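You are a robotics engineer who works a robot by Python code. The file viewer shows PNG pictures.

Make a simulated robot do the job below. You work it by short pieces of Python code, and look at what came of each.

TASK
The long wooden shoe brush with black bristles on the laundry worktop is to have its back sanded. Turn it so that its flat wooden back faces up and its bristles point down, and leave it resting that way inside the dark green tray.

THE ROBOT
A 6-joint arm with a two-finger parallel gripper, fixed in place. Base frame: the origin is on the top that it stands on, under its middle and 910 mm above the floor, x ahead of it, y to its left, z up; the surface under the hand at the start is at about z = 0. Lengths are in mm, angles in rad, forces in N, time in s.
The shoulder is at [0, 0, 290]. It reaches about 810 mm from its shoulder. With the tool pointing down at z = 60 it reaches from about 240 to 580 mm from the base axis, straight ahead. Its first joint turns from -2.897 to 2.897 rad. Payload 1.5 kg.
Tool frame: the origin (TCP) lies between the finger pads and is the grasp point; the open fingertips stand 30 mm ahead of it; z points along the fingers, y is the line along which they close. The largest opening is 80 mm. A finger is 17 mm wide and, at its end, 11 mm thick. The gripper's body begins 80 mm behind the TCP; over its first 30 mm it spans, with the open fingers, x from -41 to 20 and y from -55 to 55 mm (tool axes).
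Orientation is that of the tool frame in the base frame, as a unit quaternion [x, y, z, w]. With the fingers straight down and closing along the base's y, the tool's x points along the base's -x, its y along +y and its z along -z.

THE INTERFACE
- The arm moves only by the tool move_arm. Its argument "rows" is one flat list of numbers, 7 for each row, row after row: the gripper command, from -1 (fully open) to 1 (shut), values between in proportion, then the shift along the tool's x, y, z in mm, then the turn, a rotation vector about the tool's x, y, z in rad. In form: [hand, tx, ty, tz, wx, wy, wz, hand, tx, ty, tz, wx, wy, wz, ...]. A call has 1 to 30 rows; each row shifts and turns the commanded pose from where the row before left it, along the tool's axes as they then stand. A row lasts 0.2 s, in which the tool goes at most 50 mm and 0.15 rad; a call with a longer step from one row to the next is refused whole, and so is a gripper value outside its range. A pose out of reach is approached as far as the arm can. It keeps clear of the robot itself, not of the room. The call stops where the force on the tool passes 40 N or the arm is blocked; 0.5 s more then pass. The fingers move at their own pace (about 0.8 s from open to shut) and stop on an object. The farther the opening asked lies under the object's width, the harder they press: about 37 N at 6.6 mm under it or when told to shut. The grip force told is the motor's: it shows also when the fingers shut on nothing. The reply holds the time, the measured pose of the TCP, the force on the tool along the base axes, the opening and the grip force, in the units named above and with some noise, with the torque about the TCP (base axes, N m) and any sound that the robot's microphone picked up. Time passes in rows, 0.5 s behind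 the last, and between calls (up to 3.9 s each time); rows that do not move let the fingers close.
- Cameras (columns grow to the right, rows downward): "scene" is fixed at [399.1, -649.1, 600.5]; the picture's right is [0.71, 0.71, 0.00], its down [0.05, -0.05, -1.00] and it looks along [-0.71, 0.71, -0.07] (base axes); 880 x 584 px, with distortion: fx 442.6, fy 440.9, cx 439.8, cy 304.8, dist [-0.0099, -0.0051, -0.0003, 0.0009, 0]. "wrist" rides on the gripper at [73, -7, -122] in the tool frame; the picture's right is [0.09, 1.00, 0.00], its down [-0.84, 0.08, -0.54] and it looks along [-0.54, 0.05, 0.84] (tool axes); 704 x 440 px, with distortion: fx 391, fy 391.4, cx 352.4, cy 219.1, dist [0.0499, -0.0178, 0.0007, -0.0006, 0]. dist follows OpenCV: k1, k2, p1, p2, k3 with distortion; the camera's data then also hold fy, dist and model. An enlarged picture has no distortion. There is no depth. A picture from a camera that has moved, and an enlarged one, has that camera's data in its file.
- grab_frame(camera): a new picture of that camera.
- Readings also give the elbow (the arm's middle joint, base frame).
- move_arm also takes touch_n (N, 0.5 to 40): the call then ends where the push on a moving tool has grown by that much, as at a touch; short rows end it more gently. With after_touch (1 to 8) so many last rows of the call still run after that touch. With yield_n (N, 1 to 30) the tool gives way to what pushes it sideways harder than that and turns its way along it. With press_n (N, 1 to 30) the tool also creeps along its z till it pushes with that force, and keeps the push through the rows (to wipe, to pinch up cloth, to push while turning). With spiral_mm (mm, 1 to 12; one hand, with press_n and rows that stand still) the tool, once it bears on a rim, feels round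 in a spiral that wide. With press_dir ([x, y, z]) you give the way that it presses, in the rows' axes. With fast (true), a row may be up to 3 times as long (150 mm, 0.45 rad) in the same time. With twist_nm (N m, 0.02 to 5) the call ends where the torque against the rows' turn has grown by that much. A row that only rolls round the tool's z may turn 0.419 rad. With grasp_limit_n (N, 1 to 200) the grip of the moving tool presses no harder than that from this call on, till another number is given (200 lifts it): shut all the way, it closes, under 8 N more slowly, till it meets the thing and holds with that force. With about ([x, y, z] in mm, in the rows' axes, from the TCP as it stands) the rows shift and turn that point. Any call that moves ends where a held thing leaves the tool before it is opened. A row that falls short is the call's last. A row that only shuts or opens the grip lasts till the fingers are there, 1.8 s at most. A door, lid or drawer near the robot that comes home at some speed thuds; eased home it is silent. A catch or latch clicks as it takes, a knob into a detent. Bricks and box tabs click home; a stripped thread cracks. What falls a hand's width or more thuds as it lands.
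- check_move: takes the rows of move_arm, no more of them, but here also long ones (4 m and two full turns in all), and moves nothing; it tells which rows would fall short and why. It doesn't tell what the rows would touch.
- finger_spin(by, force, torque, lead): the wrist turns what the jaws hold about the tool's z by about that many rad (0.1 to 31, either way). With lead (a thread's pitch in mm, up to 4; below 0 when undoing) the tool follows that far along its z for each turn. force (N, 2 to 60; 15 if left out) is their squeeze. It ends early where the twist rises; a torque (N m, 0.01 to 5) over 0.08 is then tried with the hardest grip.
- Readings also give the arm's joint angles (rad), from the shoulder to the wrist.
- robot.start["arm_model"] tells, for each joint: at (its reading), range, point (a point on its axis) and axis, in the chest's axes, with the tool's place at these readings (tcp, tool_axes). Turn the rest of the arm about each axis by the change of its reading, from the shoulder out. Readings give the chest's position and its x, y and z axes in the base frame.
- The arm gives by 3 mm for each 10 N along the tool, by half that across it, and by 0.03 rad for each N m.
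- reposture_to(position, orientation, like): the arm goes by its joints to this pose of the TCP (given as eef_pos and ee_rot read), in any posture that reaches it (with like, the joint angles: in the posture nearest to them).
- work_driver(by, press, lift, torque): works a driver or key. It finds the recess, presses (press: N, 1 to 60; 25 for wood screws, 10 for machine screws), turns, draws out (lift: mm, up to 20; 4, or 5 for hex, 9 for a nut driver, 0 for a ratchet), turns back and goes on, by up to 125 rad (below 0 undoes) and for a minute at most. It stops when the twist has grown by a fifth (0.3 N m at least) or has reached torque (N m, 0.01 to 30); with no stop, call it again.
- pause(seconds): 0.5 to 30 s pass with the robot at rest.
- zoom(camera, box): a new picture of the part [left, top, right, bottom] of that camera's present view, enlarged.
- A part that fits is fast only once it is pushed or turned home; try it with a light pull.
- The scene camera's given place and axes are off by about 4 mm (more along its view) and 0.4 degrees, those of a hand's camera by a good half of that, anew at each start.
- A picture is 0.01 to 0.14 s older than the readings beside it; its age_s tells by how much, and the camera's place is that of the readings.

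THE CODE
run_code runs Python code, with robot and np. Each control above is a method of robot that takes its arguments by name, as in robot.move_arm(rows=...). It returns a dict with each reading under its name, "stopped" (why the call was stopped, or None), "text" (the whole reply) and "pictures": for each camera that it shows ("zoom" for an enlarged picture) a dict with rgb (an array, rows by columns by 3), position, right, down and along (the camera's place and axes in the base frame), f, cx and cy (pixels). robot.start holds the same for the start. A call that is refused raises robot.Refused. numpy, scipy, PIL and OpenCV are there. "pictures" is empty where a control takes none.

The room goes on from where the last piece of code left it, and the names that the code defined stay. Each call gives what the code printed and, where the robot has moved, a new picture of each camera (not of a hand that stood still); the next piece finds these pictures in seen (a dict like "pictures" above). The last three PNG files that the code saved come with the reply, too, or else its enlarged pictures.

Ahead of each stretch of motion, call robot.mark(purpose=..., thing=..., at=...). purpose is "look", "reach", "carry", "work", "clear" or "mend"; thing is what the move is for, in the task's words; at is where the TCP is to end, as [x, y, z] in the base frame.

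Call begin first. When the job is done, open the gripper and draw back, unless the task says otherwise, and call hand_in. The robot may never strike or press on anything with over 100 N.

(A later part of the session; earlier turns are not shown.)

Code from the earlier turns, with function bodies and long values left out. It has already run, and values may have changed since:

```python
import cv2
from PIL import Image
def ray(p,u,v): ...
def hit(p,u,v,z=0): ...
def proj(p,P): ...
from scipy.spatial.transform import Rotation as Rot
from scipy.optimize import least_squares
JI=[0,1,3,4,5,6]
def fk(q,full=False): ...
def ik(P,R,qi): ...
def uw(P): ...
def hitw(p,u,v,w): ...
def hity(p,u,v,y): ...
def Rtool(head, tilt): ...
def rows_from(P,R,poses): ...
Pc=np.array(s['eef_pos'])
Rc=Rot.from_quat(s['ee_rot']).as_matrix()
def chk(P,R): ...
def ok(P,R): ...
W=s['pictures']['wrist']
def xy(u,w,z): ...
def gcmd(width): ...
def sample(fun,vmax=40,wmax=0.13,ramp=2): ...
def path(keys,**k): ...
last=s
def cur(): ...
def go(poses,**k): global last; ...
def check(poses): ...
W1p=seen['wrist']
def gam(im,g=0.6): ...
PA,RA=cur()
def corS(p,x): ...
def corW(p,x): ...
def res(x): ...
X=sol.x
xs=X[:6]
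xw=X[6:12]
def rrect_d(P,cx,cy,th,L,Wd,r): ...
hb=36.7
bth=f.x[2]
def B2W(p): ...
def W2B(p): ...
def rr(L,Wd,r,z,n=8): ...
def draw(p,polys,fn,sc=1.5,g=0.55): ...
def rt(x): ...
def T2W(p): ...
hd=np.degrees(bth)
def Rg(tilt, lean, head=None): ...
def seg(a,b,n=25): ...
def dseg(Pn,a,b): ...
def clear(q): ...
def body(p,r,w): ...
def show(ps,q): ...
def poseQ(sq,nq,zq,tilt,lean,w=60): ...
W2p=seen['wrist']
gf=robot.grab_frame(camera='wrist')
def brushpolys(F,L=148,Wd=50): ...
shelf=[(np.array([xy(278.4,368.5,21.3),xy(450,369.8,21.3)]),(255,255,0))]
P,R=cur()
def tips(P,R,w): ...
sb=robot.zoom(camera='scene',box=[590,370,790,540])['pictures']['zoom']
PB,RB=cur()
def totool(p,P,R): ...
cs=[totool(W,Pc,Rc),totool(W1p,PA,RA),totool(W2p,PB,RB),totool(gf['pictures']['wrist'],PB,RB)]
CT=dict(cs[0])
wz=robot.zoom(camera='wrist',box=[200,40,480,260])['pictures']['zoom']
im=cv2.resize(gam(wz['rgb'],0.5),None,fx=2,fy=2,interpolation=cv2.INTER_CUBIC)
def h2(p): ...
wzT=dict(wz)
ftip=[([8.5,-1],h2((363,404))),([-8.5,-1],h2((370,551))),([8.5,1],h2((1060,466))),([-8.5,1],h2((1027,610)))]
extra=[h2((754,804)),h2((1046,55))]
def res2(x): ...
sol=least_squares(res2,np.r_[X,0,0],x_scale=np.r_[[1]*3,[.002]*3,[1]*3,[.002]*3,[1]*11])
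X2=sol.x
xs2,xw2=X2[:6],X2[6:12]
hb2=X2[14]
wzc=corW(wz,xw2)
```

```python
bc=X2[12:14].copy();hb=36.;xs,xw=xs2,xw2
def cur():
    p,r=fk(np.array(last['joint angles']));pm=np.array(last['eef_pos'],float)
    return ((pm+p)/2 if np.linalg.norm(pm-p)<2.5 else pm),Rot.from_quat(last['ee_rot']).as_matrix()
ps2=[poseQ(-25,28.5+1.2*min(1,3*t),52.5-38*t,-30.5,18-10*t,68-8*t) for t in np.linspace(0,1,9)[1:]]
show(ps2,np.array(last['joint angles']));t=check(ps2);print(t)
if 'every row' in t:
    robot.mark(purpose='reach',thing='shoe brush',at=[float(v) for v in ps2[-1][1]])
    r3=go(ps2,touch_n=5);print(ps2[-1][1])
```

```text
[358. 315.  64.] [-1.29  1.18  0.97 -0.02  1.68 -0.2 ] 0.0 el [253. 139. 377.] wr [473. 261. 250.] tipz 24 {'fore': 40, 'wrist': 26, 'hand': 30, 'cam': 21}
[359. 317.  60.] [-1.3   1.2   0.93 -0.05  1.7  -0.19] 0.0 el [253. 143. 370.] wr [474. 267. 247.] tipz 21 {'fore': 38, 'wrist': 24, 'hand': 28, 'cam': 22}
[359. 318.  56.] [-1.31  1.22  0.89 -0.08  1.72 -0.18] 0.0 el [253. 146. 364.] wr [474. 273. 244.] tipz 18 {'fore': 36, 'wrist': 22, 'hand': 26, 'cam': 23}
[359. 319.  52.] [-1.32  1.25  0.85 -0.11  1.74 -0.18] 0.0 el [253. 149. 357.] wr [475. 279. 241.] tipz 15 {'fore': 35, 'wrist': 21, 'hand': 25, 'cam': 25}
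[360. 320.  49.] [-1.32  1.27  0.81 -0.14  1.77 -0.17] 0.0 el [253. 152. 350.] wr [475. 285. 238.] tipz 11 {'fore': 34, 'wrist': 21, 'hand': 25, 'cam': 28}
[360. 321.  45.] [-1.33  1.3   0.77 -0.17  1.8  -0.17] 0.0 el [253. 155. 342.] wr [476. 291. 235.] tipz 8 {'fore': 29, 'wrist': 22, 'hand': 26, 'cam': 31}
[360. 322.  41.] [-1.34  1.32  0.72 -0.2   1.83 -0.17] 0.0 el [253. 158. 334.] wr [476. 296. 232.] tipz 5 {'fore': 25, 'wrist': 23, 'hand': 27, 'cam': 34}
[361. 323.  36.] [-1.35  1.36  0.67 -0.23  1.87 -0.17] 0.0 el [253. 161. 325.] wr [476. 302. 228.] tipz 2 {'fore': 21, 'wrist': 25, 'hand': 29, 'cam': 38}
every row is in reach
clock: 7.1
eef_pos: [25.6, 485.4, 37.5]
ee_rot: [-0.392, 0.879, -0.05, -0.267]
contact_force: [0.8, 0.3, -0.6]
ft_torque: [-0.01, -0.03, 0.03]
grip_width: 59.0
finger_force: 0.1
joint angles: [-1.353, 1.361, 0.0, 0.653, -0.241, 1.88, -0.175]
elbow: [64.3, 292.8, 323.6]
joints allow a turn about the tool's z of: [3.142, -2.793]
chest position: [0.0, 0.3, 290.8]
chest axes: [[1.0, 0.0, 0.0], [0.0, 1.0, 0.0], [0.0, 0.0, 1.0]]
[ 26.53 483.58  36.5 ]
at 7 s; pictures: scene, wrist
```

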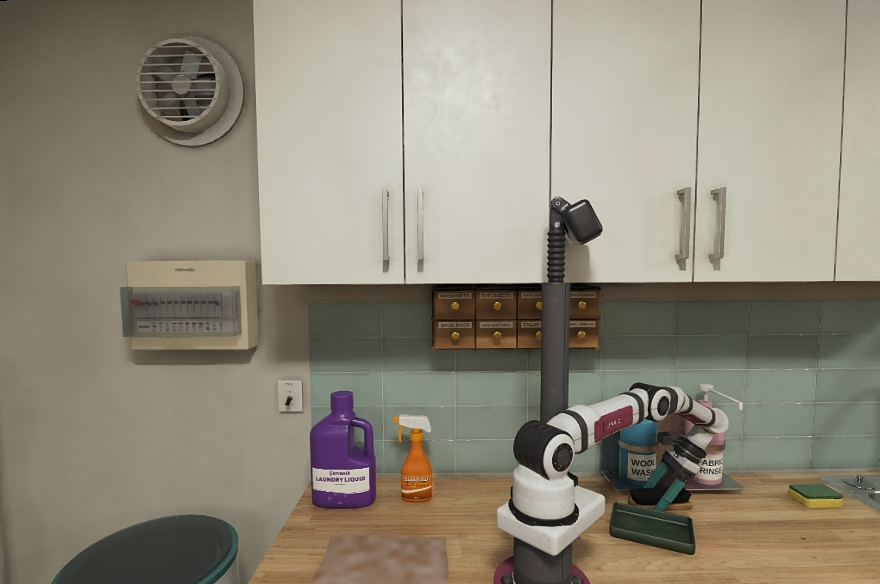

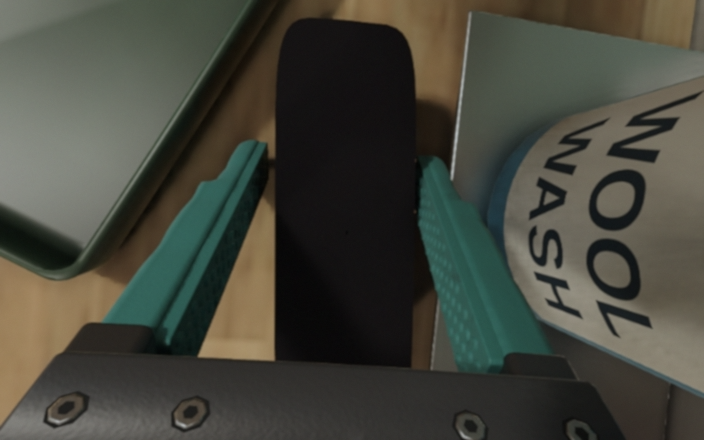

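```python
P,R=cur();PGr,RGr=P,R
r4=go([(1,P,R)],grasp_limit_n=22)
sb=robot.zoom(camera='scene',box=[615,465,715,530])['pictures']['zoom'];P,R=cur()
draw(corS(sb,xs),tips(P,R,last['grip_width']),'b.png',g=0.6)
```

```text
clock: 7.9
eef_pos: [25.8, 485.4, 37.8]
ee_rot: [-0.394, 0.879, -0.05, -0.265]
contact_force: [0.1, -0.1, 0.7]
mean force: [0.16, 0.03, 0.49]
ft_torque: [-0.02, -0.01, 0.06]
grip_width: 47.8
finger_force: 19.4
joint angles: [-1.353, 1.363, 0.0, 0.649, -0.244, 1.883, -0.176]
elbow: [64.3, 292.8, 323.6]
joints allow a turn about the tool's z of: [3.142, -2.793]
chest position: [0.0, 0.3, 290.8]
chest axes: [[1.0, 0.0, 0.0], [0.0, 1.0, 0.0], [0.0, 0.0, 1.0]]
at 8 s; pictures: scene, wrist, b.png
```

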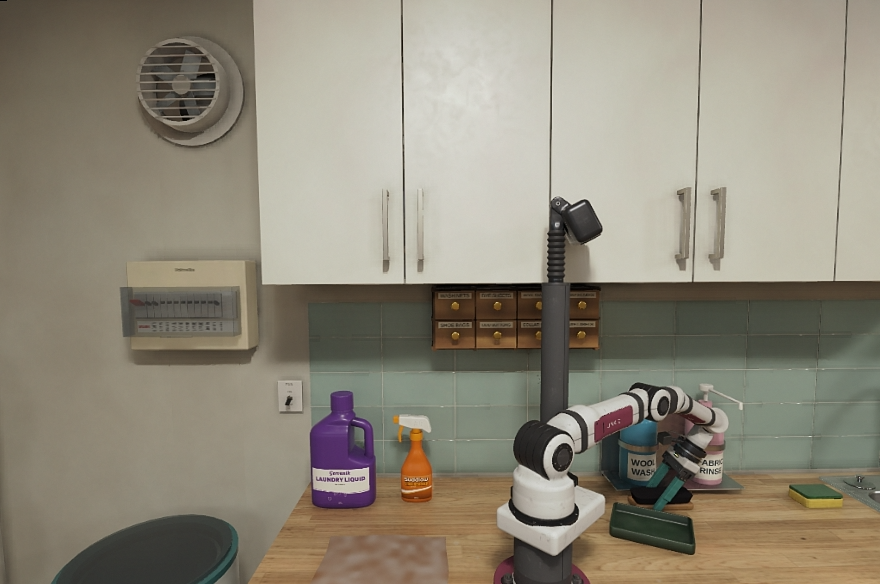

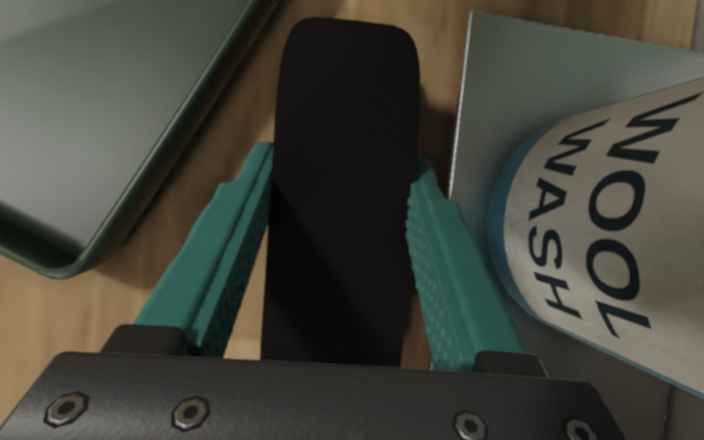

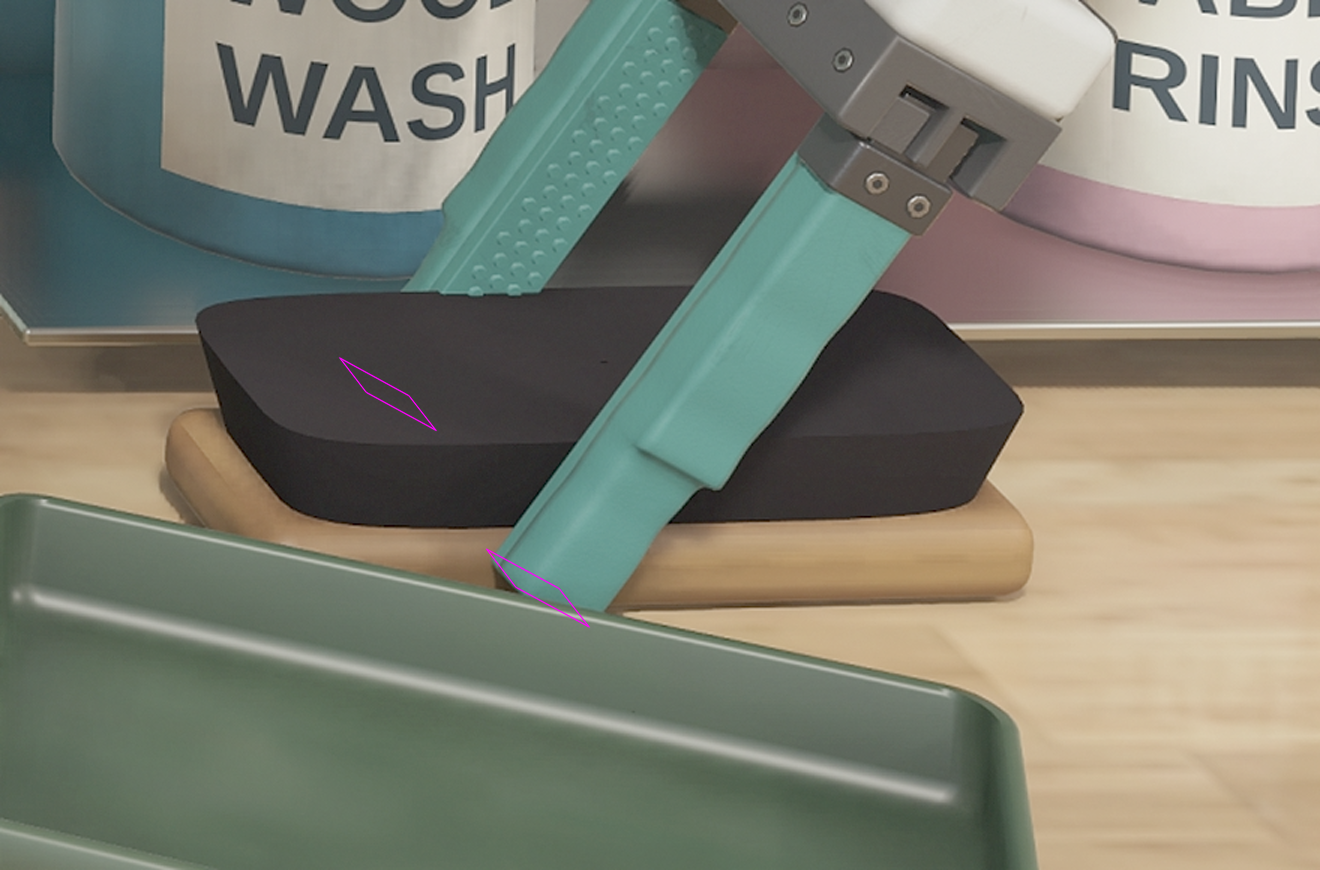

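```python
W4=seen['wrist'];sb4=sb
def se(a,b,z,n=7,N=400):
    t=np.linspace(0,2*np.pi,N,endpoint=False);c,s_=np.cos(t),np.sin(t);k=(abs(c)**n+abs(s_)**n)**(-1/n)
    return np.stack([a*c*k,b*s_*k,np.full(N,z)],1)
def pd(pts,poly):
    a=poly;b=np.roll(poly,-1,0);d=b-a
    t=np.clip(((pts[:,None]-a)*d).sum(2)/np.maximum((d*d).sum(1),1e-9),0,1)
    v=pts[:,None]-a-t[...,None]*d;n=np.linalg.norm(v,axis=2);i=n.argmin(1);k=np.arange(len(pts))
    return n[k,i]*np.sign(d[i,0]*v[k,i,1]-d[i,1]*v[k,i,0])
def woodpts(L=147.5,Wd=50,T=16,r=4):
    o=[]
    for a in np.linspace(0,np.pi/2,4):
        d=r*(1-np.cos(a))
        o+=[rr(L-2*d,Wd-2*d,r-d+.01,r-r*np.sin(a),5),rr(L-2*d,Wd-2*d,r-d+.01,T-r+r*np.sin(a),5)]
    return np.vstack(o)
WP=woodpts();TOP=se(73.5,25,hb)
def hull(p,P): return cv2.convexHull(proj(p,P).astype(np.float32),returnPoints=False)[:,0]
sc_=corS(sb4,xs);wc_=corW(W4,xw)
st=(np.array([(197,318),(215,302),(300,295),(600,286),(900,296),(960,338),(1023,405),(980,430),(850,436),(540,443),(380,442),(290,427),(240,382)])+.5)/1.5-.5
sw_=(np.array([(165,450),(180,412),(1033,555),(1000,597),(800,603),(650,608)])+.5)/1.5-.5
wt=np.array([(320,17.5),(380,24),(279,70),(274,130),(265,290),(261,350),(419,80),(417,140),(403,330)],float)
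def FB(x): 
    Rb=Rot.from_rotvec([0,0,bth]).as_matrix()@Rot.from_rotvec(x[3:]).as_matrix();return B2W(x[:3]),Rb
def rf(x):
    p,Rb=FB(x);F=lambda Q:np.array(Q)@Rb.T+p
    pw=proj(sc_,F(WP))
    return np.r_[pd(st,proj(sc_,F(TOP)))/3,pd(wt,proj(wc_,F(TOP)))/2.5,pd(sw_,pw[hull(sc_,F(WP))])/3,(proj(wc_,F([0,0,hb]))[0]-(341,234))/2.5,(proj(sc_,F([0,0,hb]))[0]-(402.5,241))/3]
fb=least_squares(rf,np.zeros(6),x_scale=[1,1,1,.02,.02,.02]);print(fb.x[:3],np.degrees(fb.x[3:]),fb.fun)
pb,Rb=FB(fb.x);F=lambda Q:np.array(Q)@Rb.T+pb
def bp(p,F): return [(F(TOP),(255,0,0)),(F(WP)[hull(p,F(WP))],(0,0,255))]
draw(sc_,bp(sc_,F),'a.png');draw(wc_,bp(wc_,F),'b.png',sc=2)
P,R=cur();pbT=R.T@(pb-P);RbT=R.T@Rb;print(pbT,RbT*100)
```

```text
[0.6  0.31 1.72] [ 4.47  0.45 -2.63] [-0.46  0.32  0.18  0.7  -0.04 -0.04 -0.93 -0.16 -0.01  0.04 -0.48 -0.41
  0.4  -0.59 -0.67 -0.34  0.02  0.34  0.67 -0.39 -0.04 -0.46 -0.57  1.6
  0.97  0.25 -0.06 -0.4  -0.02  0.09  0.74  0.38]
[-28.02  -0.57  25.53] [[-86.7   -0.32  49.84]
 [  2.13  99.88   4.35]
 [-49.79   4.83 -86.59]]
at 8 s; pictures: a.png, b.png
```

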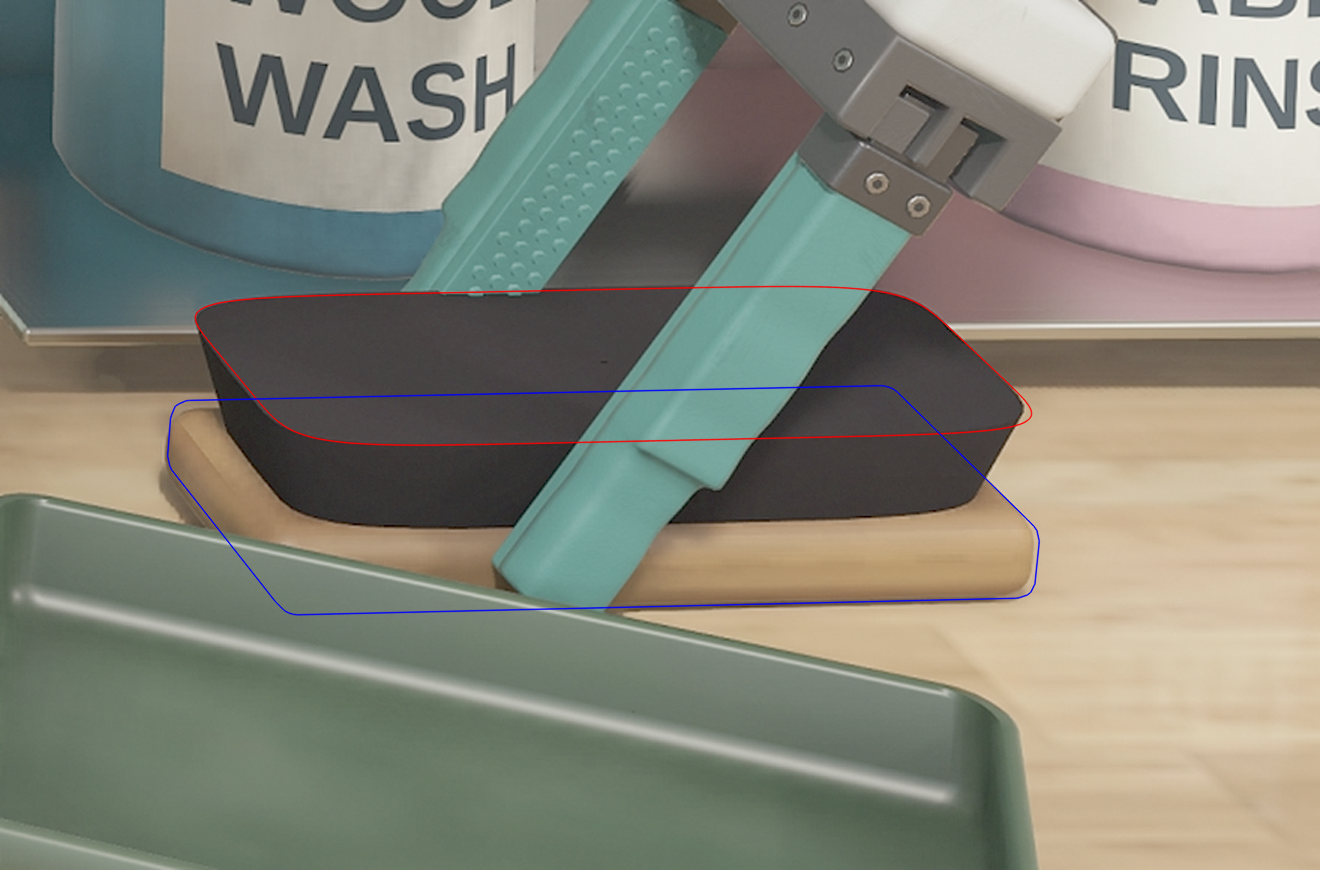

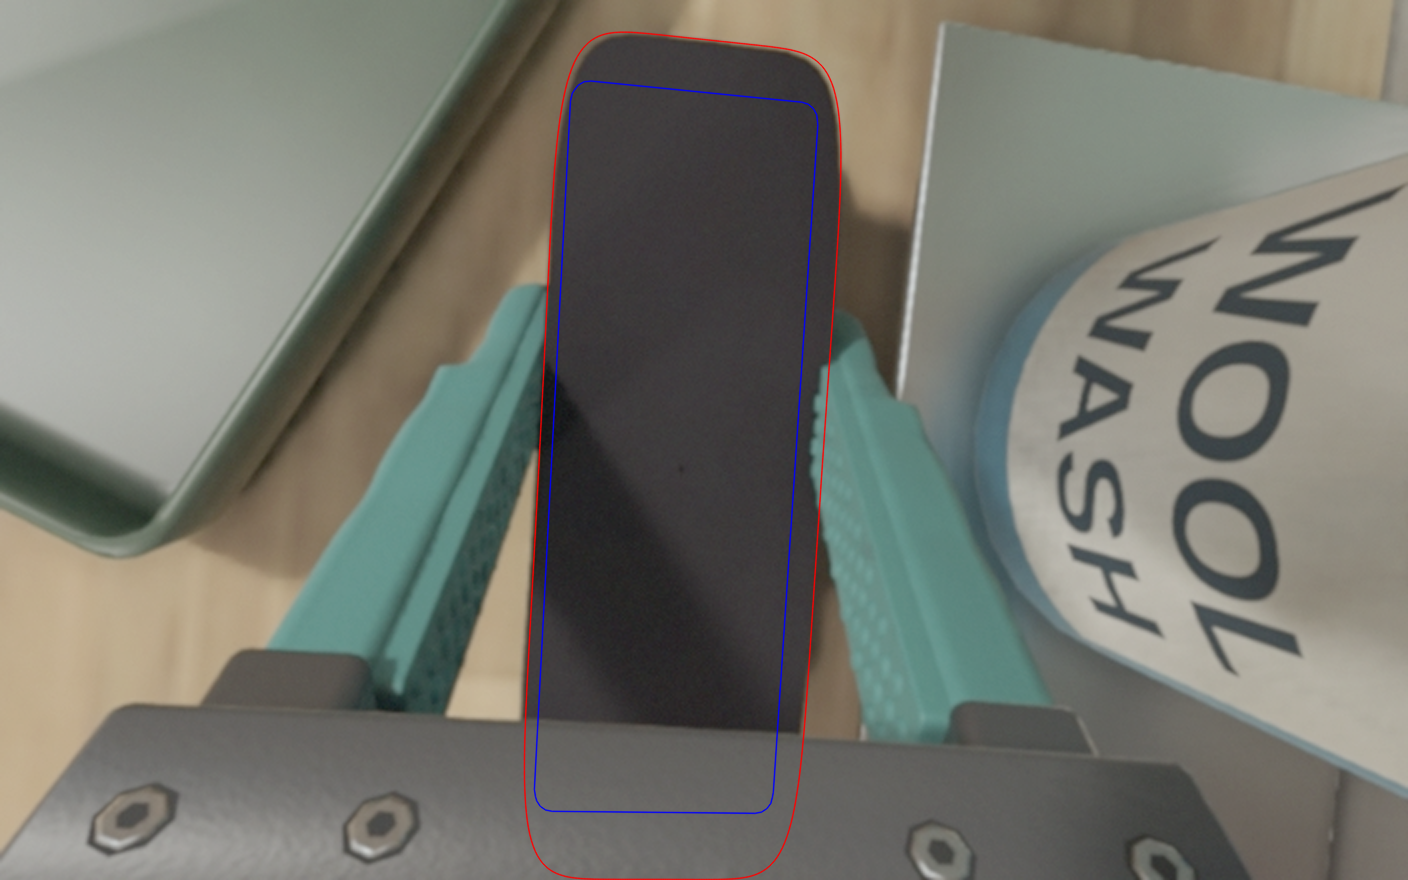

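```python
qn=np.array(last['joint angles'])
def final_pose(tilt,sg=5):
    R=Rtool(199,tilt);G=T2W([sg,0,3+28]);return (1,G-17*R[:,2],R)
for tilt in (10,20,25,30,35,45):
    g,p,r=final_pose(tilt);qq=qn.copy();qq[6]=-2.8
    q,e=ik(p,r,qq);pts=fk(q,True)[2];print(tilt,q[JI],round(e,1),uw(pts[3]).round(),uw(pts[5]).round(),{k:round(v) for k,v in clear(q).items()})
for (u,w) in ((420,70),(440,90),(400,50)):
  for H in (90,110,130,150):
    q=qn.copy();out=[]
    # carry
    for t in np.linspace(0,1,12)[1:]:
        q,e=ik(xy(365+(u-365)*t,250+(w-30-250)*t,120-58*t**3),Rtool(50+(H-50)*t,-30+90*t),q);out.append(np.r_[q[JI],e])
    qa=q[JI].copy()
    for t in np.linspace(0,1,12)[1:]:
        r=Rtool(H,60-120*t);q,e=ik(xy(u,w,55+25*t)-20*r[:,2],r,q);out.append(np.r_[q[JI],e])
    out=np.array(out);pts=fk(q,True)[2]
    print(u,w,H,qa,q[JI],'q6 rng',out[:,4].min().round(2),out[:,4].max().round(2),'q7',out[:,5].min().round(2),'err',out[:,6].max().round(1),uw(pts[5]).round())
```

```text
10 [-1.31  0.73  1.88  0.04  0.76 -2.56] 0.0 [192. 111. 494.] [339. 195. 269.] {'fore': 65, 'wrist': 51, 'hand': 54, 'cam': 93}
20 [-1.23  0.8   1.76  0.11  0.98 -2.79] 0.0 [214. 101. 476.] [376. 177. 258.] {'fore': 82, 'wrist': 68, 'hand': 71, 'cam': 112}
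25 [-1.19  0.85  1.69  0.11  1.09 -2.88] 0.0 [226.  97. 465.] [393. 169. 250.] {'fore': 95, 'wrist': 81, 'hand': 82, 'cam': 124}
30 [-1.16  0.9   1.62  0.11  1.21 -2.96] 0.0 [237.  93. 452.] [410. 161. 241.] {'fore': 108, 'wrist': 95, 'hand': 95, 'cam': 136}
35 [-1.14  0.96  1.55  0.09  1.33 -3.  ] 4.2 [246.  91. 439.] [425. 156. 231.] {'fore': 116, 'wrist': 107, 'hand': 105, 'cam': 146}
45 [-1.12  1.05  1.43  0.04  1.51 -3.  ] 24.8 [259.  90. 414.] [446. 155. 213.] {'fore': 124, 'wrist': 122, 'hand': 118, 'cam': 161}
420 70 90 [-0.46  0.84  2.07  1.46  1.04 -3.  ] [-1.17  1.47  0.46 -1.74  2.86 -1.77] q6 rng 0.17 2.86 q7 -3.0 err 35.2 [533. 213. 221.]
420 70 110 [-0.42  0.94  1.86  1.04  1.21 -3.  ] [-1.26  1.52  0.42 -1.89  2.81 -1.95] q6 rng 0.32 2.81 q7 -3.0 err 18.1 [510. 262. 203.]
420 70 130 [-0.43  1.06  1.58  0.64  1.45 -3.  ] [-1.36  1.22  1.08 -1.42  2.   -1.3 ] q6 rng 0.44 2.0 q7 -3.0 err 9.4 [439. 281. 203.]
420 70 150 [-0.5   1.18  1.25  0.26  1.75 -3.  ] [-1.43  1.04  1.5  -1.45  1.6  -1.05] q6 rng 0.53 1.75 q7 -3.0 err 19.2 [365. 275. 203.]
440 90 90 [-0.53  0.86  2.03  1.55  1.02 -3.  ] [-1.19  1.49  0.38 -1.74  2.86 -1.78] q6 rng 0.16 2.86 q7 -3.0 err 48.4 [531. 227. 230.]
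440 90 110 [-0.48  0.97  1.82  1.11  1.2  -3.  ] [-1.28  1.56  0.3  -1.95  2.86 -2.04] q6 rng 0.32 2.86 q7 -3.0 err 17.8 [507. 276. 212.]
440 90 130 [-0.48  1.09  1.53  0.69  1.45 -3.  ] [-1.37  1.33  0.82 -1.52  2.17 -1.48] q6 rng 0.46 2.17 q7 -3.0 err 2.3 [459. 301. 203.]
440 90 150 [-0.54  1.23  1.14  0.28  1.79 -3.  ] [-1.44  1.11  1.33 -1.46  1.68 -1.16] q6 rng 0.55 1.79 q7 -3.0 err 10.6 [385. 295. 203.]
400 50 90 [-0.38  0.82  2.11  1.37  1.05 -3.  ] [-1.14  1.45  0.54 -1.74  2.86 -1.76] q6 rng 0.19 2.86 q7 -3.0 err 39.3 [534. 197. 211.]
400 50 110 [-0.35  0.92  1.89  0.96  1.22 -3.  ] [-1.24  1.32  0.85 -1.47  2.35 -1.44] q6 rng 0.33 2.35 q7 -3.0 err 23.1 [490. 242. 203.]
400 50 130 [-0.38  1.03  1.62  0.58  1.45 -3.  ] [-1.34  1.13  1.28 -1.36  1.88 -1.16] q6 rng 0.42 1.88 q7 -3.0 err 16.2 [419. 261. 203.]
400 50 150 [-0.46  1.13  1.33  0.23  1.71 -3.  ] [-1.42  0.98  1.65 -1.44  1.53 -0.94] q6 rng 0.52 1.71 q7 -3.0 err 27.2 [345. 255. 203.]
at 8 s; pictures: none, as the robot has not moved
```

```python
def track(poses,q):
    out=[]
    for g,p,r in poses:
        q,e=ik(p,r,q);out.append(np.r_[q[JI],e])
    return q,np.array(out)
for tilt in (45,50,55,60):
    g,p,r=final_pose(tilt);qq=qn.copy();qq[6]=2.8
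    q,e=ik(p,r,qq);pts=fk(q,True)[2];print(tilt,q[JI],round(e,1),uw(pts[5]).round())
for (u,w) in ((420,50),(350,30),(480,50)):
  for H in (-110,-90,-70,-50,-30,-10,120,140):
    q,o1=track([(1,xy(375+(u-375)*t,240+(w-240)*t,120-58*t**3),Rtool(50+(H-50)*t,-30+90*t)) for t in np.linspace(0,1,13)[1:]],qn.copy())
    qa=q[JI].copy();e_=np.array([np.cos(np.radians(H)),np.sin(np.radians(H)),0])
    sw=[]
    for t in np.linspace(0,1,10)[1:]:
        r=Rtool(H,60-95*t);sw.append((1,xy(u,w,55+25*t)+20*e_-20*r[:,2],r))
    q,o2=track(sw,q);o=np.vstack([o1,o2])
    print(u,w,H,qa,q[JI],'q6',o[:,4].min().round(2),o[:,4].max().round(2),'q7',abs(o[:,5]).max().round(2),'J1',o[:,0].min().round(2),'err',o[:,6].max().round(1))
```

```text
45 [-1.06  1.11  1.37  0.05  1.64  3.  ] 18.0 [461. 128. 194.]
50 [-1.05  1.17  1.29  0.01  1.75  3.  ] 8.1 [471. 128. 183.]
55 [-1.04  1.22  1.22 -0.02  1.86  2.99] 0.0 [479. 127. 170.]
60 [-1.03  1.3   1.12 -0.07  2.    2.92] 0.0 [490. 122. 152.]
420 50 -110 [-1.01  1.5   0.48 -1.53  2.86  1.6 ] [-0.72  0.49  2.37  2.2   0.44  0.26] q6 0.21 2.86 q7 2.59 J1 -1.28 err 35.1
420 50 -90 [-1.12  1.55  0.42 -1.77  2.86  1.35] [-0.58  0.55  2.22  1.41  0.58  0.55] q6 0.45 2.86 q7 2.31 J1 -1.3 err 15.4
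420 50 -70 [-1.21  1.42  0.73 -1.49  2.34  1.67] [-0.52  0.64  2.    0.86  0.81  0.61] q6 0.68 2.34 q7 2.11 J1 -1.32 err 0.0
420 50 -50 [-1.29  1.22  1.19 -1.38  1.84  1.98] [-0.52  0.76  1.74  0.48  1.09  0.53] q6 0.79 1.84 q7 2.09 J1 -1.34 err 0.0
420 50 -30 [-1.36  1.08  1.56 -1.48  1.49  2.21] [-0.56  0.89  1.45  0.18  1.39  0.36] q6 0.71 1.67 q7 2.23 J1 -1.37 err 0.0
420 50 -10 [-1.38  0.97  1.88 -1.77  1.26  2.46] [-0.63  1.03  1.16 -0.09  1.71  0.11] q6 0.59 1.71 q7 2.46 J1 -1.38 err 0.0
420 50 120 [-0.44  0.99  1.75  0.86  1.31 -3.  ] [-1.2   0.99  1.25 -0.95  1.61 -1.15] q6 0.37 1.73 q7 3.0 J1 -1.26 err 12.4
420 50 140 [-0.48  1.11  1.43  0.47  1.58 -3.  ] [-1.26  0.85  1.55 -1.    1.3  -1.14] q6 0.5 1.74 q7 3.0 J1 -1.27 err 10.5
350 30 -110 [-1.    1.36  0.88 -1.2   2.51  1.96] [-0.59  0.4   2.57  2.12  0.53  0.15] q6 0.25 2.51 q7 2.64 J1 -1.3 err 10.6
350 30 -90 [-1.12  1.27  1.08 -1.19  2.22  2.03] [-0.45  0.45  2.46  1.51  0.64  0.24] q6 0.39 2.22 q7 2.42 J1 -1.32 err 0.0
350 30 -70 [-1.23  1.17  1.33 -1.2   1.91  2.14] [-0.4   0.54  2.25  0.94  0.79  0.38] q6 0.55 1.91 q7 2.29 J1 -1.35 err 0.0
350 30 -50 [-1.33  1.06  1.61 -1.28  1.62  2.27] [-0.42  0.64  2.02  0.54  1.01  0.36] q6 0.65 1.63 q7 2.3 J1 -1.39 err 0.0
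350 30 -30 [-1.41  0.97  1.89 -1.46  1.38  2.47] [-0.48  0.74  1.78  0.24  1.25  0.25] q6 0.64 1.64 q7 2.47 J1 -1.43 err 0.0
350 30 -10 [-1.46  0.91  2.16 -1.81  1.24  2.72] [-0.56  0.84  1.57 -0.01  1.48  0.07] q6 0.52 1.65 q7 2.72 J1 -1.46 err 0.0
350 30 120 [-0.35  0.89  1.95  0.77  1.25 -3.  ] [-1.23  0.79  1.67 -0.88  1.36 -0.94] q6 0.31 1.7 q7 3.0 J1 -1.27 err 33.6
350 30 140 [-0.41  0.98  1.72  0.43  1.45 -3.  ] [-1.3   0.69  1.9  -1.    1.13 -0.93] q6 0.44 1.71 q7 3.0 J1 -1.3 err 31.5
480 50 -110 [-1.    1.55  0.29 -1.58  2.86  1.54] [-0.71  1.51  0.03 -0.38  2.08  1.84] q6 0.99 2.86 q7 1.93 J1 -1.25 err 166.8
480 50 -90 [-1.1   1.62  0.21 -1.83  2.86  1.24] [-0.6   1.56  0.03 -0.23  2.16  1.32] q6 0.96 2.86 q7 1.87 J1 -1.26 err 140.0
480 50 -70 [-1.18  1.65  0.21 -1.81  2.61  1.24] [-0.56  1.58  0.03 -0.21  2.26  0.91] q6 0.92 2.61 q7 1.88 J1 -1.28 err 105.3
480 50 -50 [-1.24  1.44  0.7  -1.54  2.07  1.63] [-0.55  0.91  1.42  0.38  1.23  0.64] q6 0.85 2.07 q7 1.92 J1 -1.29 err 0.0
480 50 -30 [-1.29  1.2   1.26 -1.51  1.57  1.99] [-0.59  1.08  1.05  0.07  1.61  0.41] q6 0.77 1.69 q7 2.04 J1 -1.31 err 0.0
480 50 -10 [-1.3   1.05  1.64 -1.75  1.25  2.28] [-0.64  1.36  0.47 -0.31  2.16  0.04] q6 0.63 2.16 q7 2.28 J1 -1.3 err 0.0
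480 50 120 [-0.47  1.1   1.5   0.86  1.36 -2.93] [-1.16  1.22  0.77 -1.08  1.89 -1.43] q6 0.45 1.89 q7 2.93 J1 -1.26 err 0.0
480 50 140 [-0.5   1.28  1.07  0.42  1.74 -2.94] [-1.21  1.01  1.21 -1.03  1.45 -1.35] q6 0.57 1.76 q7 2.94 J1 -1.26 err 0.0
at 8 s; pictures: none, as the robot has not moved
```

```python
H=-45.
def Rstand(H):
    e=np.array([np.cos(np.radians(H)),np.sin(np.radians(H)),0]);up=np.array([0,0,1.])
    return np.stack([up,np.cross(-e,up),-e],1)
BP=np.array([[x,y,zz] for x in np.linspace(-73.5,73.5,9) for y in(-24.5,0,24.5) for zz in(0,18,36)])
TR=np.vstack([T2W(np.vstack([seg([-85,y,zz],[85,y,zz],60) for y in(-60,60)]+[seg([x,-60,zz],[x,60,zz],40) for x in(-85,85)])) for zz in (22,11)])
SH=seg(xy(279,371,20),xy(620,373,20),120)
def bshow(ps):
    for g,p,r in ps:
        Q=p+(pbT+BP@RbT.T)@r.T
        print('   brush minz',Q[:,2].min().round(1),'tray',np.linalg.norm(Q[:,None]-TR,axis=2).min().round(1),'shelf',np.linalg.norm(Q[:,None]-SH,axis=2).min().round(1))
P,R=cur()
K1=(1,xy(361,319,72),Rg(-30.5,17))
K2=(1,xy(376,245,118),Rg(-22,14,hd-8))
K2b=(1,xy(420,110,122),Rg(22,6,0))
K3=(1,xy(440,35,62+16),Rtool(H,60))
ps=path([(1,P,R),K1,K2,K2b,K3],vmax=32,wmax=0.13,ramp=3);print(len(ps))
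show(ps,qn);bshow([(1,P,R)]+ps);print(check(ps))
```

```text
24
[362. 324.  45.] [-1.34  1.32  0.71 -0.2   1.84 -0.18] 0.0 el [253. 157. 335.] wr [477. 297. 236.] tipz 13 {'fore': 26, 'wrist': 20, 'hand': 24, 'cam': 30}
[361. 323.  58.] [-1.32  1.25  0.82 -0.11  1.78 -0.19] 0.0 el [254. 149. 355.] wr [477. 281. 246.] tipz 26 {'fore': 31, 'wrist': 17, 'hand': 21, 'cam': 20}
[361. 315.  79.] [-1.28  1.14  0.99 -0.01  1.68 -0.2 ] 0.0 el [251. 135. 388.] wr [474. 255. 264.] tipz 47 {'fore': 41, 'wrist': 27, 'hand': 31, 'cam': 12}
[366. 291.  99.] [-1.23  1.03  1.14  0.02  1.6  -0.2 ] 0.0 el [245. 118. 420.] wr [469. 226. 288.] tipz 66 {'wrist': 48, 'hand': 51, 'cam': 25, 'box': 60}
[371. 264. 113.] [-1.2   0.93  1.25  0.01  1.52 -0.17] 0.0 el [237. 103. 445.] wr [463. 201. 309.] tipz 80 {'hand': 55, 'cam': 47, 'box': 52}
[378. 237. 118.] [-1.17  0.84  1.38 -0.01  1.39 -0.09] 0.0 el [225.  91. 469.] wr [450. 181. 324.] tipz 86 {'box': 53}
[385. 215. 119.] [-1.15  0.76  1.5  -0.01  1.22  0.02] 0.0 el [213.  82. 487.] wr [433. 167. 334.] tipz 87 {}
[391. 196. 120.] [-1.14  0.69  1.6  -0.02  1.07  0.15] 0.0 el [200.  75. 502.] wr [416. 156. 340.] tipz 88 {}
[397. 179. 121.] [-1.14  0.63  1.69 -0.05  0.92  0.3 ] 0.0 el [189.  70. 514.] wr [400. 147. 344.] tipz 89 {}
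[402. 163. 121.] [-1.14  0.59  1.78 -0.11  0.78  0.48] 0.0 el [180.  66. 523.] wr [384. 142. 345.] tipz 90 {}
[407. 149. 122.] [-1.15  0.56  1.84 -0.21  0.67  0.71] 0.0 el [172.  65. 529.] wr [370. 139. 343.] tipz 90 {}
[412. 135. 122.] [-1.16  0.54  1.89 -0.38  0.59  0.99] 0.0 el [167.  65. 533.] wr [358. 141. 340.] tipz 90 {}
[416. 123. 122.] [-1.18  0.53  1.93 -0.6   0.56  1.3 ] 0.0 el [164.  68. 533.] wr [349. 145. 336.] tipz 90 {}
[420. 111. 122.] [-1.2   0.54  1.94 -0.82  0.6   1.59] 0.0 el [165.  73. 532.] wr [344. 152. 330.] tipz 90 {}
[423.  99. 121.] [-1.23  0.57  1.92 -0.99  0.68  1.79] 0.0 el [169.  80. 527.] wr [344. 162. 322.] tipz 90 {}
[426.  88. 119.] [-1.25  0.61  1.89 -1.1   0.8   1.92] 0.0 el [176.  88. 518.] wr [348. 173. 312.] tipz 88 {}
[429.  78. 115.] [-1.26  0.67  1.83 -1.17  0.93  1.99] 0.0 el [187.  97. 506.] wr [356. 185. 299.] tipz 85 {}
[432.  68. 110.] [-1.28  0.74  1.76 -1.22  1.07  2.03] 0.0 el [199. 106. 490.] wr [367. 196. 283.] tipz 81 {'wrist': 49, 'hand': 53}
[434.  59. 104.] [-1.28  0.83  1.67 -1.26  1.21  2.04] 0.0 el [212. 115. 471.] wr [381. 206. 266.] tipz 76 {'fore': 55, 'wrist': 41, 'hand': 45}
[436.  51.  97.] [-1.28  0.92  1.57 -1.3   1.36  2.03] 0.0 el [225. 122. 449.] wr [397. 215. 246.] tipz 71 {'fore': 53, 'wrist': 40, 'hand': 44}
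[438.  44.  90.] [-1.28  1.01  1.45 -1.34  1.52  2.01] 0.0 el [238. 128. 424.] wr [414. 222. 225.] tipz 65 {'fore': 54, 'wrist': 49, 'hand': 53}
[439.  39.  84.] [-1.27  1.09  1.35 -1.38  1.64  1.99] 0.0 el [247. 131. 403.] wr [427. 227. 208.] tipz 60 {'fore': 57}
[440.  36.  80.] [-1.27  1.14  1.28 -1.41  1.72  1.97] 0.0 el [253. 133. 388.] wr [436. 229. 196.] tipz 57 {'fore': 59}
[440.  35.  78.] [-1.27  1.17  1.25 -1.43  1.76  1.96] 0.0 el [255. 133. 380.] wr [440. 230. 191.] tipz 56 {}
   brush minz -0.9 tray 17.4 shelf 16.7
   brush minz 5.5 tray 18.3 shelf 18.6
   brush minz 16.9 tray 21.1 shelf 19.2
   brush minz 36.8 tray 25.9 shelf 36.8
   brush minz 56.9 tray 35.0 shelf 63.9
   brush minz 68.1 tray 49.0 shelf 89.9
   brush minz 69.3 tray 53.3 shelf 110.6
   brush minz 65.7 tray 49.9 shelf 126.6
   brush minz 62.2 tray 47.5 shelf 142.4
   brush minz 59.1 tray 40.2 shelf 157.7
   brush minz 56.3 tray 34.3 shelf 172.7
   brush minz 54.0 tray 35.6 shelf 186.9
   brush minz 52.1 tray 42.6 shelf 198.0
   brush minz 50.7 tray 51.2 shelf 209.4
   brush minz 49.9 tray 57.8 shelf 221.5
   brush minz 48.7 tray 61.4 shelf 234.5
   brush minz 46.6 tray 65.7 shelf 248.1
   brush minz 43.5 tray 71.1 shelf 262.1
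   brush minz 38.7 tray 77.5 shelf 276.2
   brush minz 33.5 tray 84.7 shelf 290.5
   brush minz 28.2 tray 92.3 shelf 304.6
   brush minz 23.0 tray 100.1 shelf 318.4
   brush minz 19.1 tray 106.0 shelf 328.5
   brush minz 16.7 tray 110.0 shelf 333.8
   brush minz 15.5 tray 112.0 shelf 335.7
every row is in reach
at 8 s; pictures: scene, wrist
```

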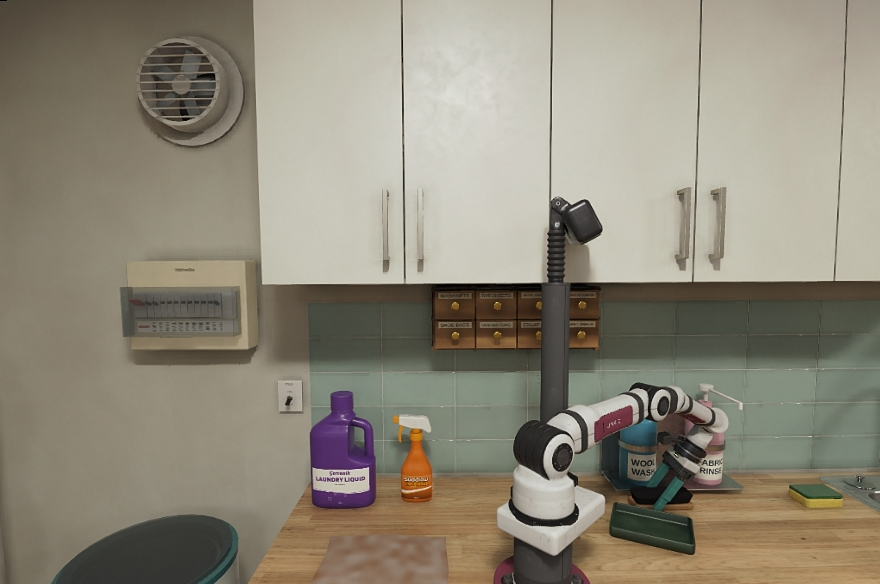

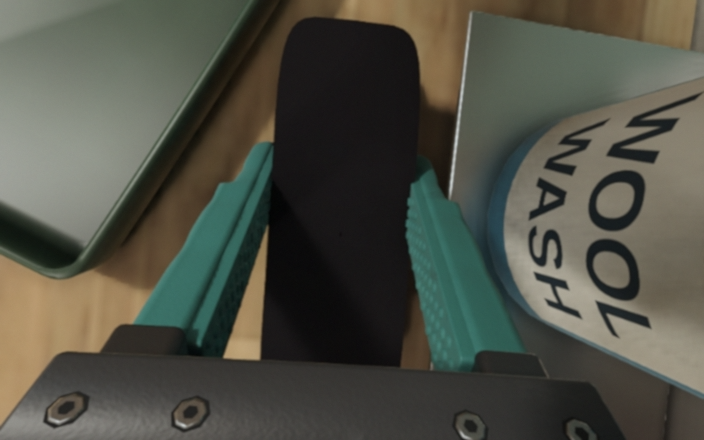

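```python
K1=(1,xy(362,313,65),Rg(-30.5,16))
K2=(1,xy(385,242,110),Rg(-22,14,hd-8))
K2b=(1,xy(440,115,112),Rg(22,6,0))
K3=(1,xy(445,38,62+14),Rtool(H,60))
ps=path([(1,P,R),K1,K2,K2b,K3],vmax=32,wmax=0.13,ramp=3);print(len(ps))
q=qn.copy();mc=1e9;ez=0;mt=1e9
for g,p,r in ps:
    q,e=ik(p,r,q);mc=min(mc,min(clear(q).values()));ez=max(ez,fk(q,True)[2][3][2])
    Q=p+(pbT+BP@RbT.T)@r.T;mt=min(mt,np.linalg.norm(Q[:,None]-TR,axis=2).min())
t=check(ps);print(mc,ez,mt,t)
if 'every row' in t and mc>17 and ez<524 and mt>14:
    robot.mark(purpose='carry',thing='shoe brush',at=[float(v) for v in K3[1]])
    r5=go(ps)
    sb=robot.zoom(camera='scene',box=[700,440,880,584])['pictures']['zoom']
    P,R=cur();F=lambda Q:P+(pbT+np.array(Q)@RbT.T)@R.T
    sc_=corS(sb,xs);draw(sc_,bp(sc_,F)+tips(P,R,last['grip_width']),'a.png',g=0.7)
```

```text
24
18.534139620728993 520.0677383475679 16.425401005719703 every row is in reach
clock: 13.3
eef_pos: [286.0, 341.3, 75.8]
ee_rot: [0.333, 0.8, -0.191, 0.461]
contact_force: [-1.1, 0.4, 4.9]
ft_torque: [0.01, 0.09, 0.03]
grip_width: 45.5
finger_force: 21.2
joint angles: [-1.269, 1.192, 0.0, 1.199, -1.431, 1.784, 1.937]
elbow: [85.6, 274.3, 371.7]
joints allow a turn about the tool's z of: [1.047, -4.887]
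chest position: [0.0, 0.3, 290.8]
chest axes: [[1.0, 0.0, 0.0], [0.0, 1.0, 0.0001], [0.0, -0.0001, 1.0]]
at 13 s; pictures: scene, wrist, a.png
```

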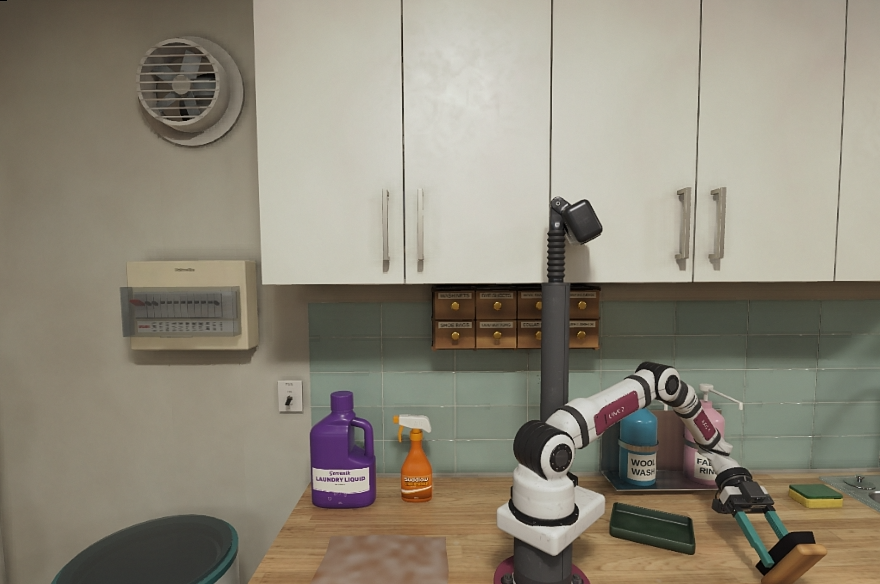

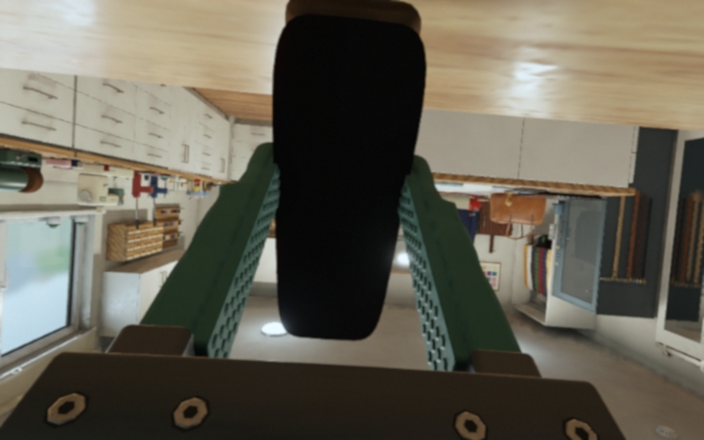

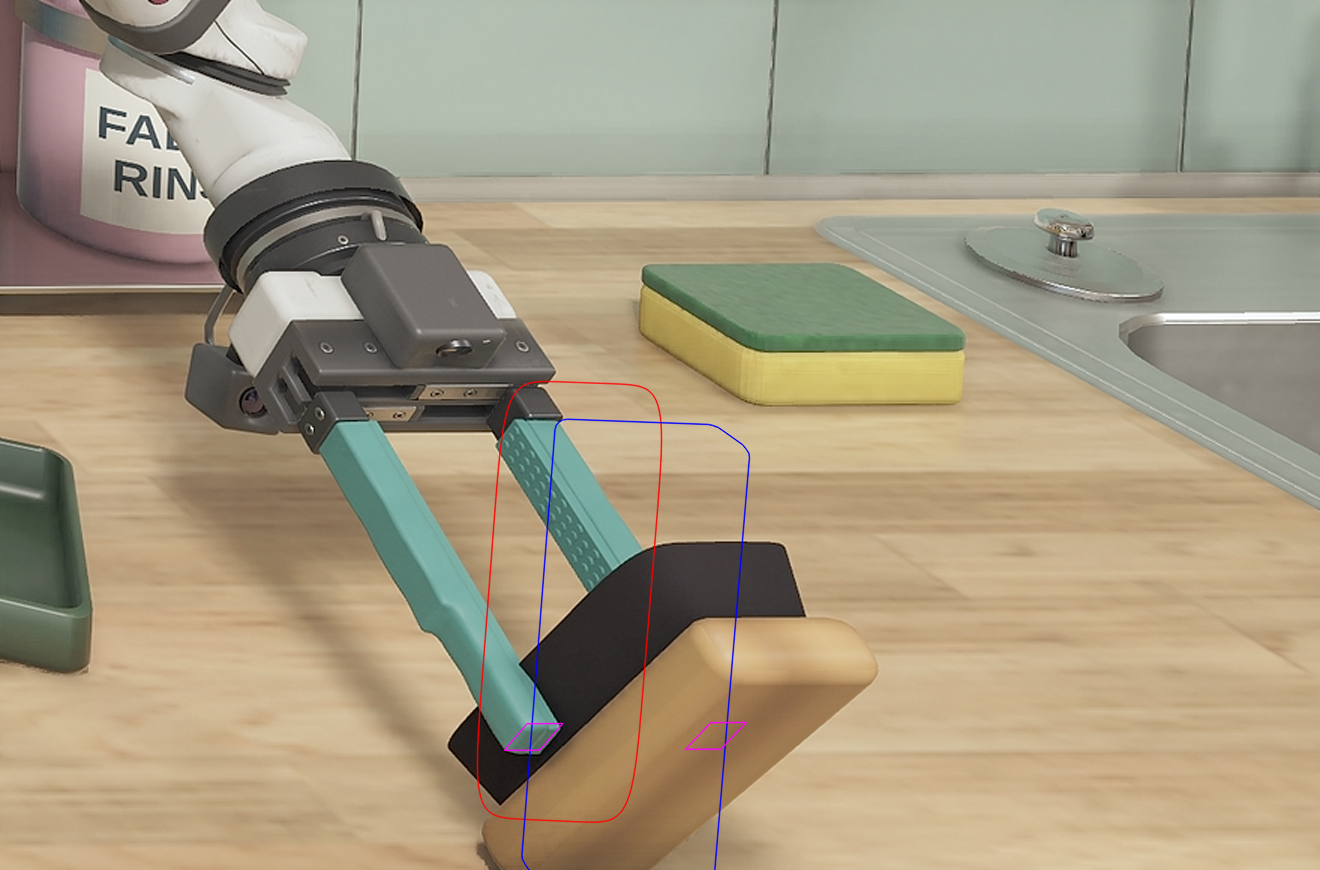

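```python
W5=seen['wrist'];sb5=robot.zoom(camera='scene',box=[735,510,845,584])['pictures']['zoom']
wc_=corW(W5,xw);sc_=corS(sb5,xs)
Image.fromarray(cv2.resize(gam(W5['rgb'],0.45),None,fx=2,fy=2,interpolation=cv2.INTER_CUBIC)).save('a.png')
Image.fromarray(cv2.resize(gam(sb5['rgb'],0.55),None,fx=1.5,fy=1.5,interpolation=cv2.INTER_CUBIC)).save('b.png')
print({k:v for k,v in r5.items() if k not in('pictures','text')})
```

```text
{'stopped': None, 'clock': 13.3, 'eef_pos': [286.0, 341.3, 75.8], 'ee_rot': [0.333, 0.8, -0.191, 0.461], 'contact_force': [-1.1, 0.4, 4.9], 'ft_torque': [0.01, 0.09, 0.03], 'grip_width': 45.5, 'finger_force': 21.2, 'joint angles': [-1.269, 1.192, 0.0, 1.199, -1.431, 1.784, 1.937], 'elbow': [85.6, 274.3, 371.7], "joints allow a turn about the tool's z of": [1.047, -4.887], 'chest position': [0.0, 0.3, 290.8], 'chest axes': [[1.0, 0.0, 0.0], [0.0, 1.0, 0.0001], [0.0, -0.0001, 1.0]]}
at 13 s; pictures: a.png, b.png
```

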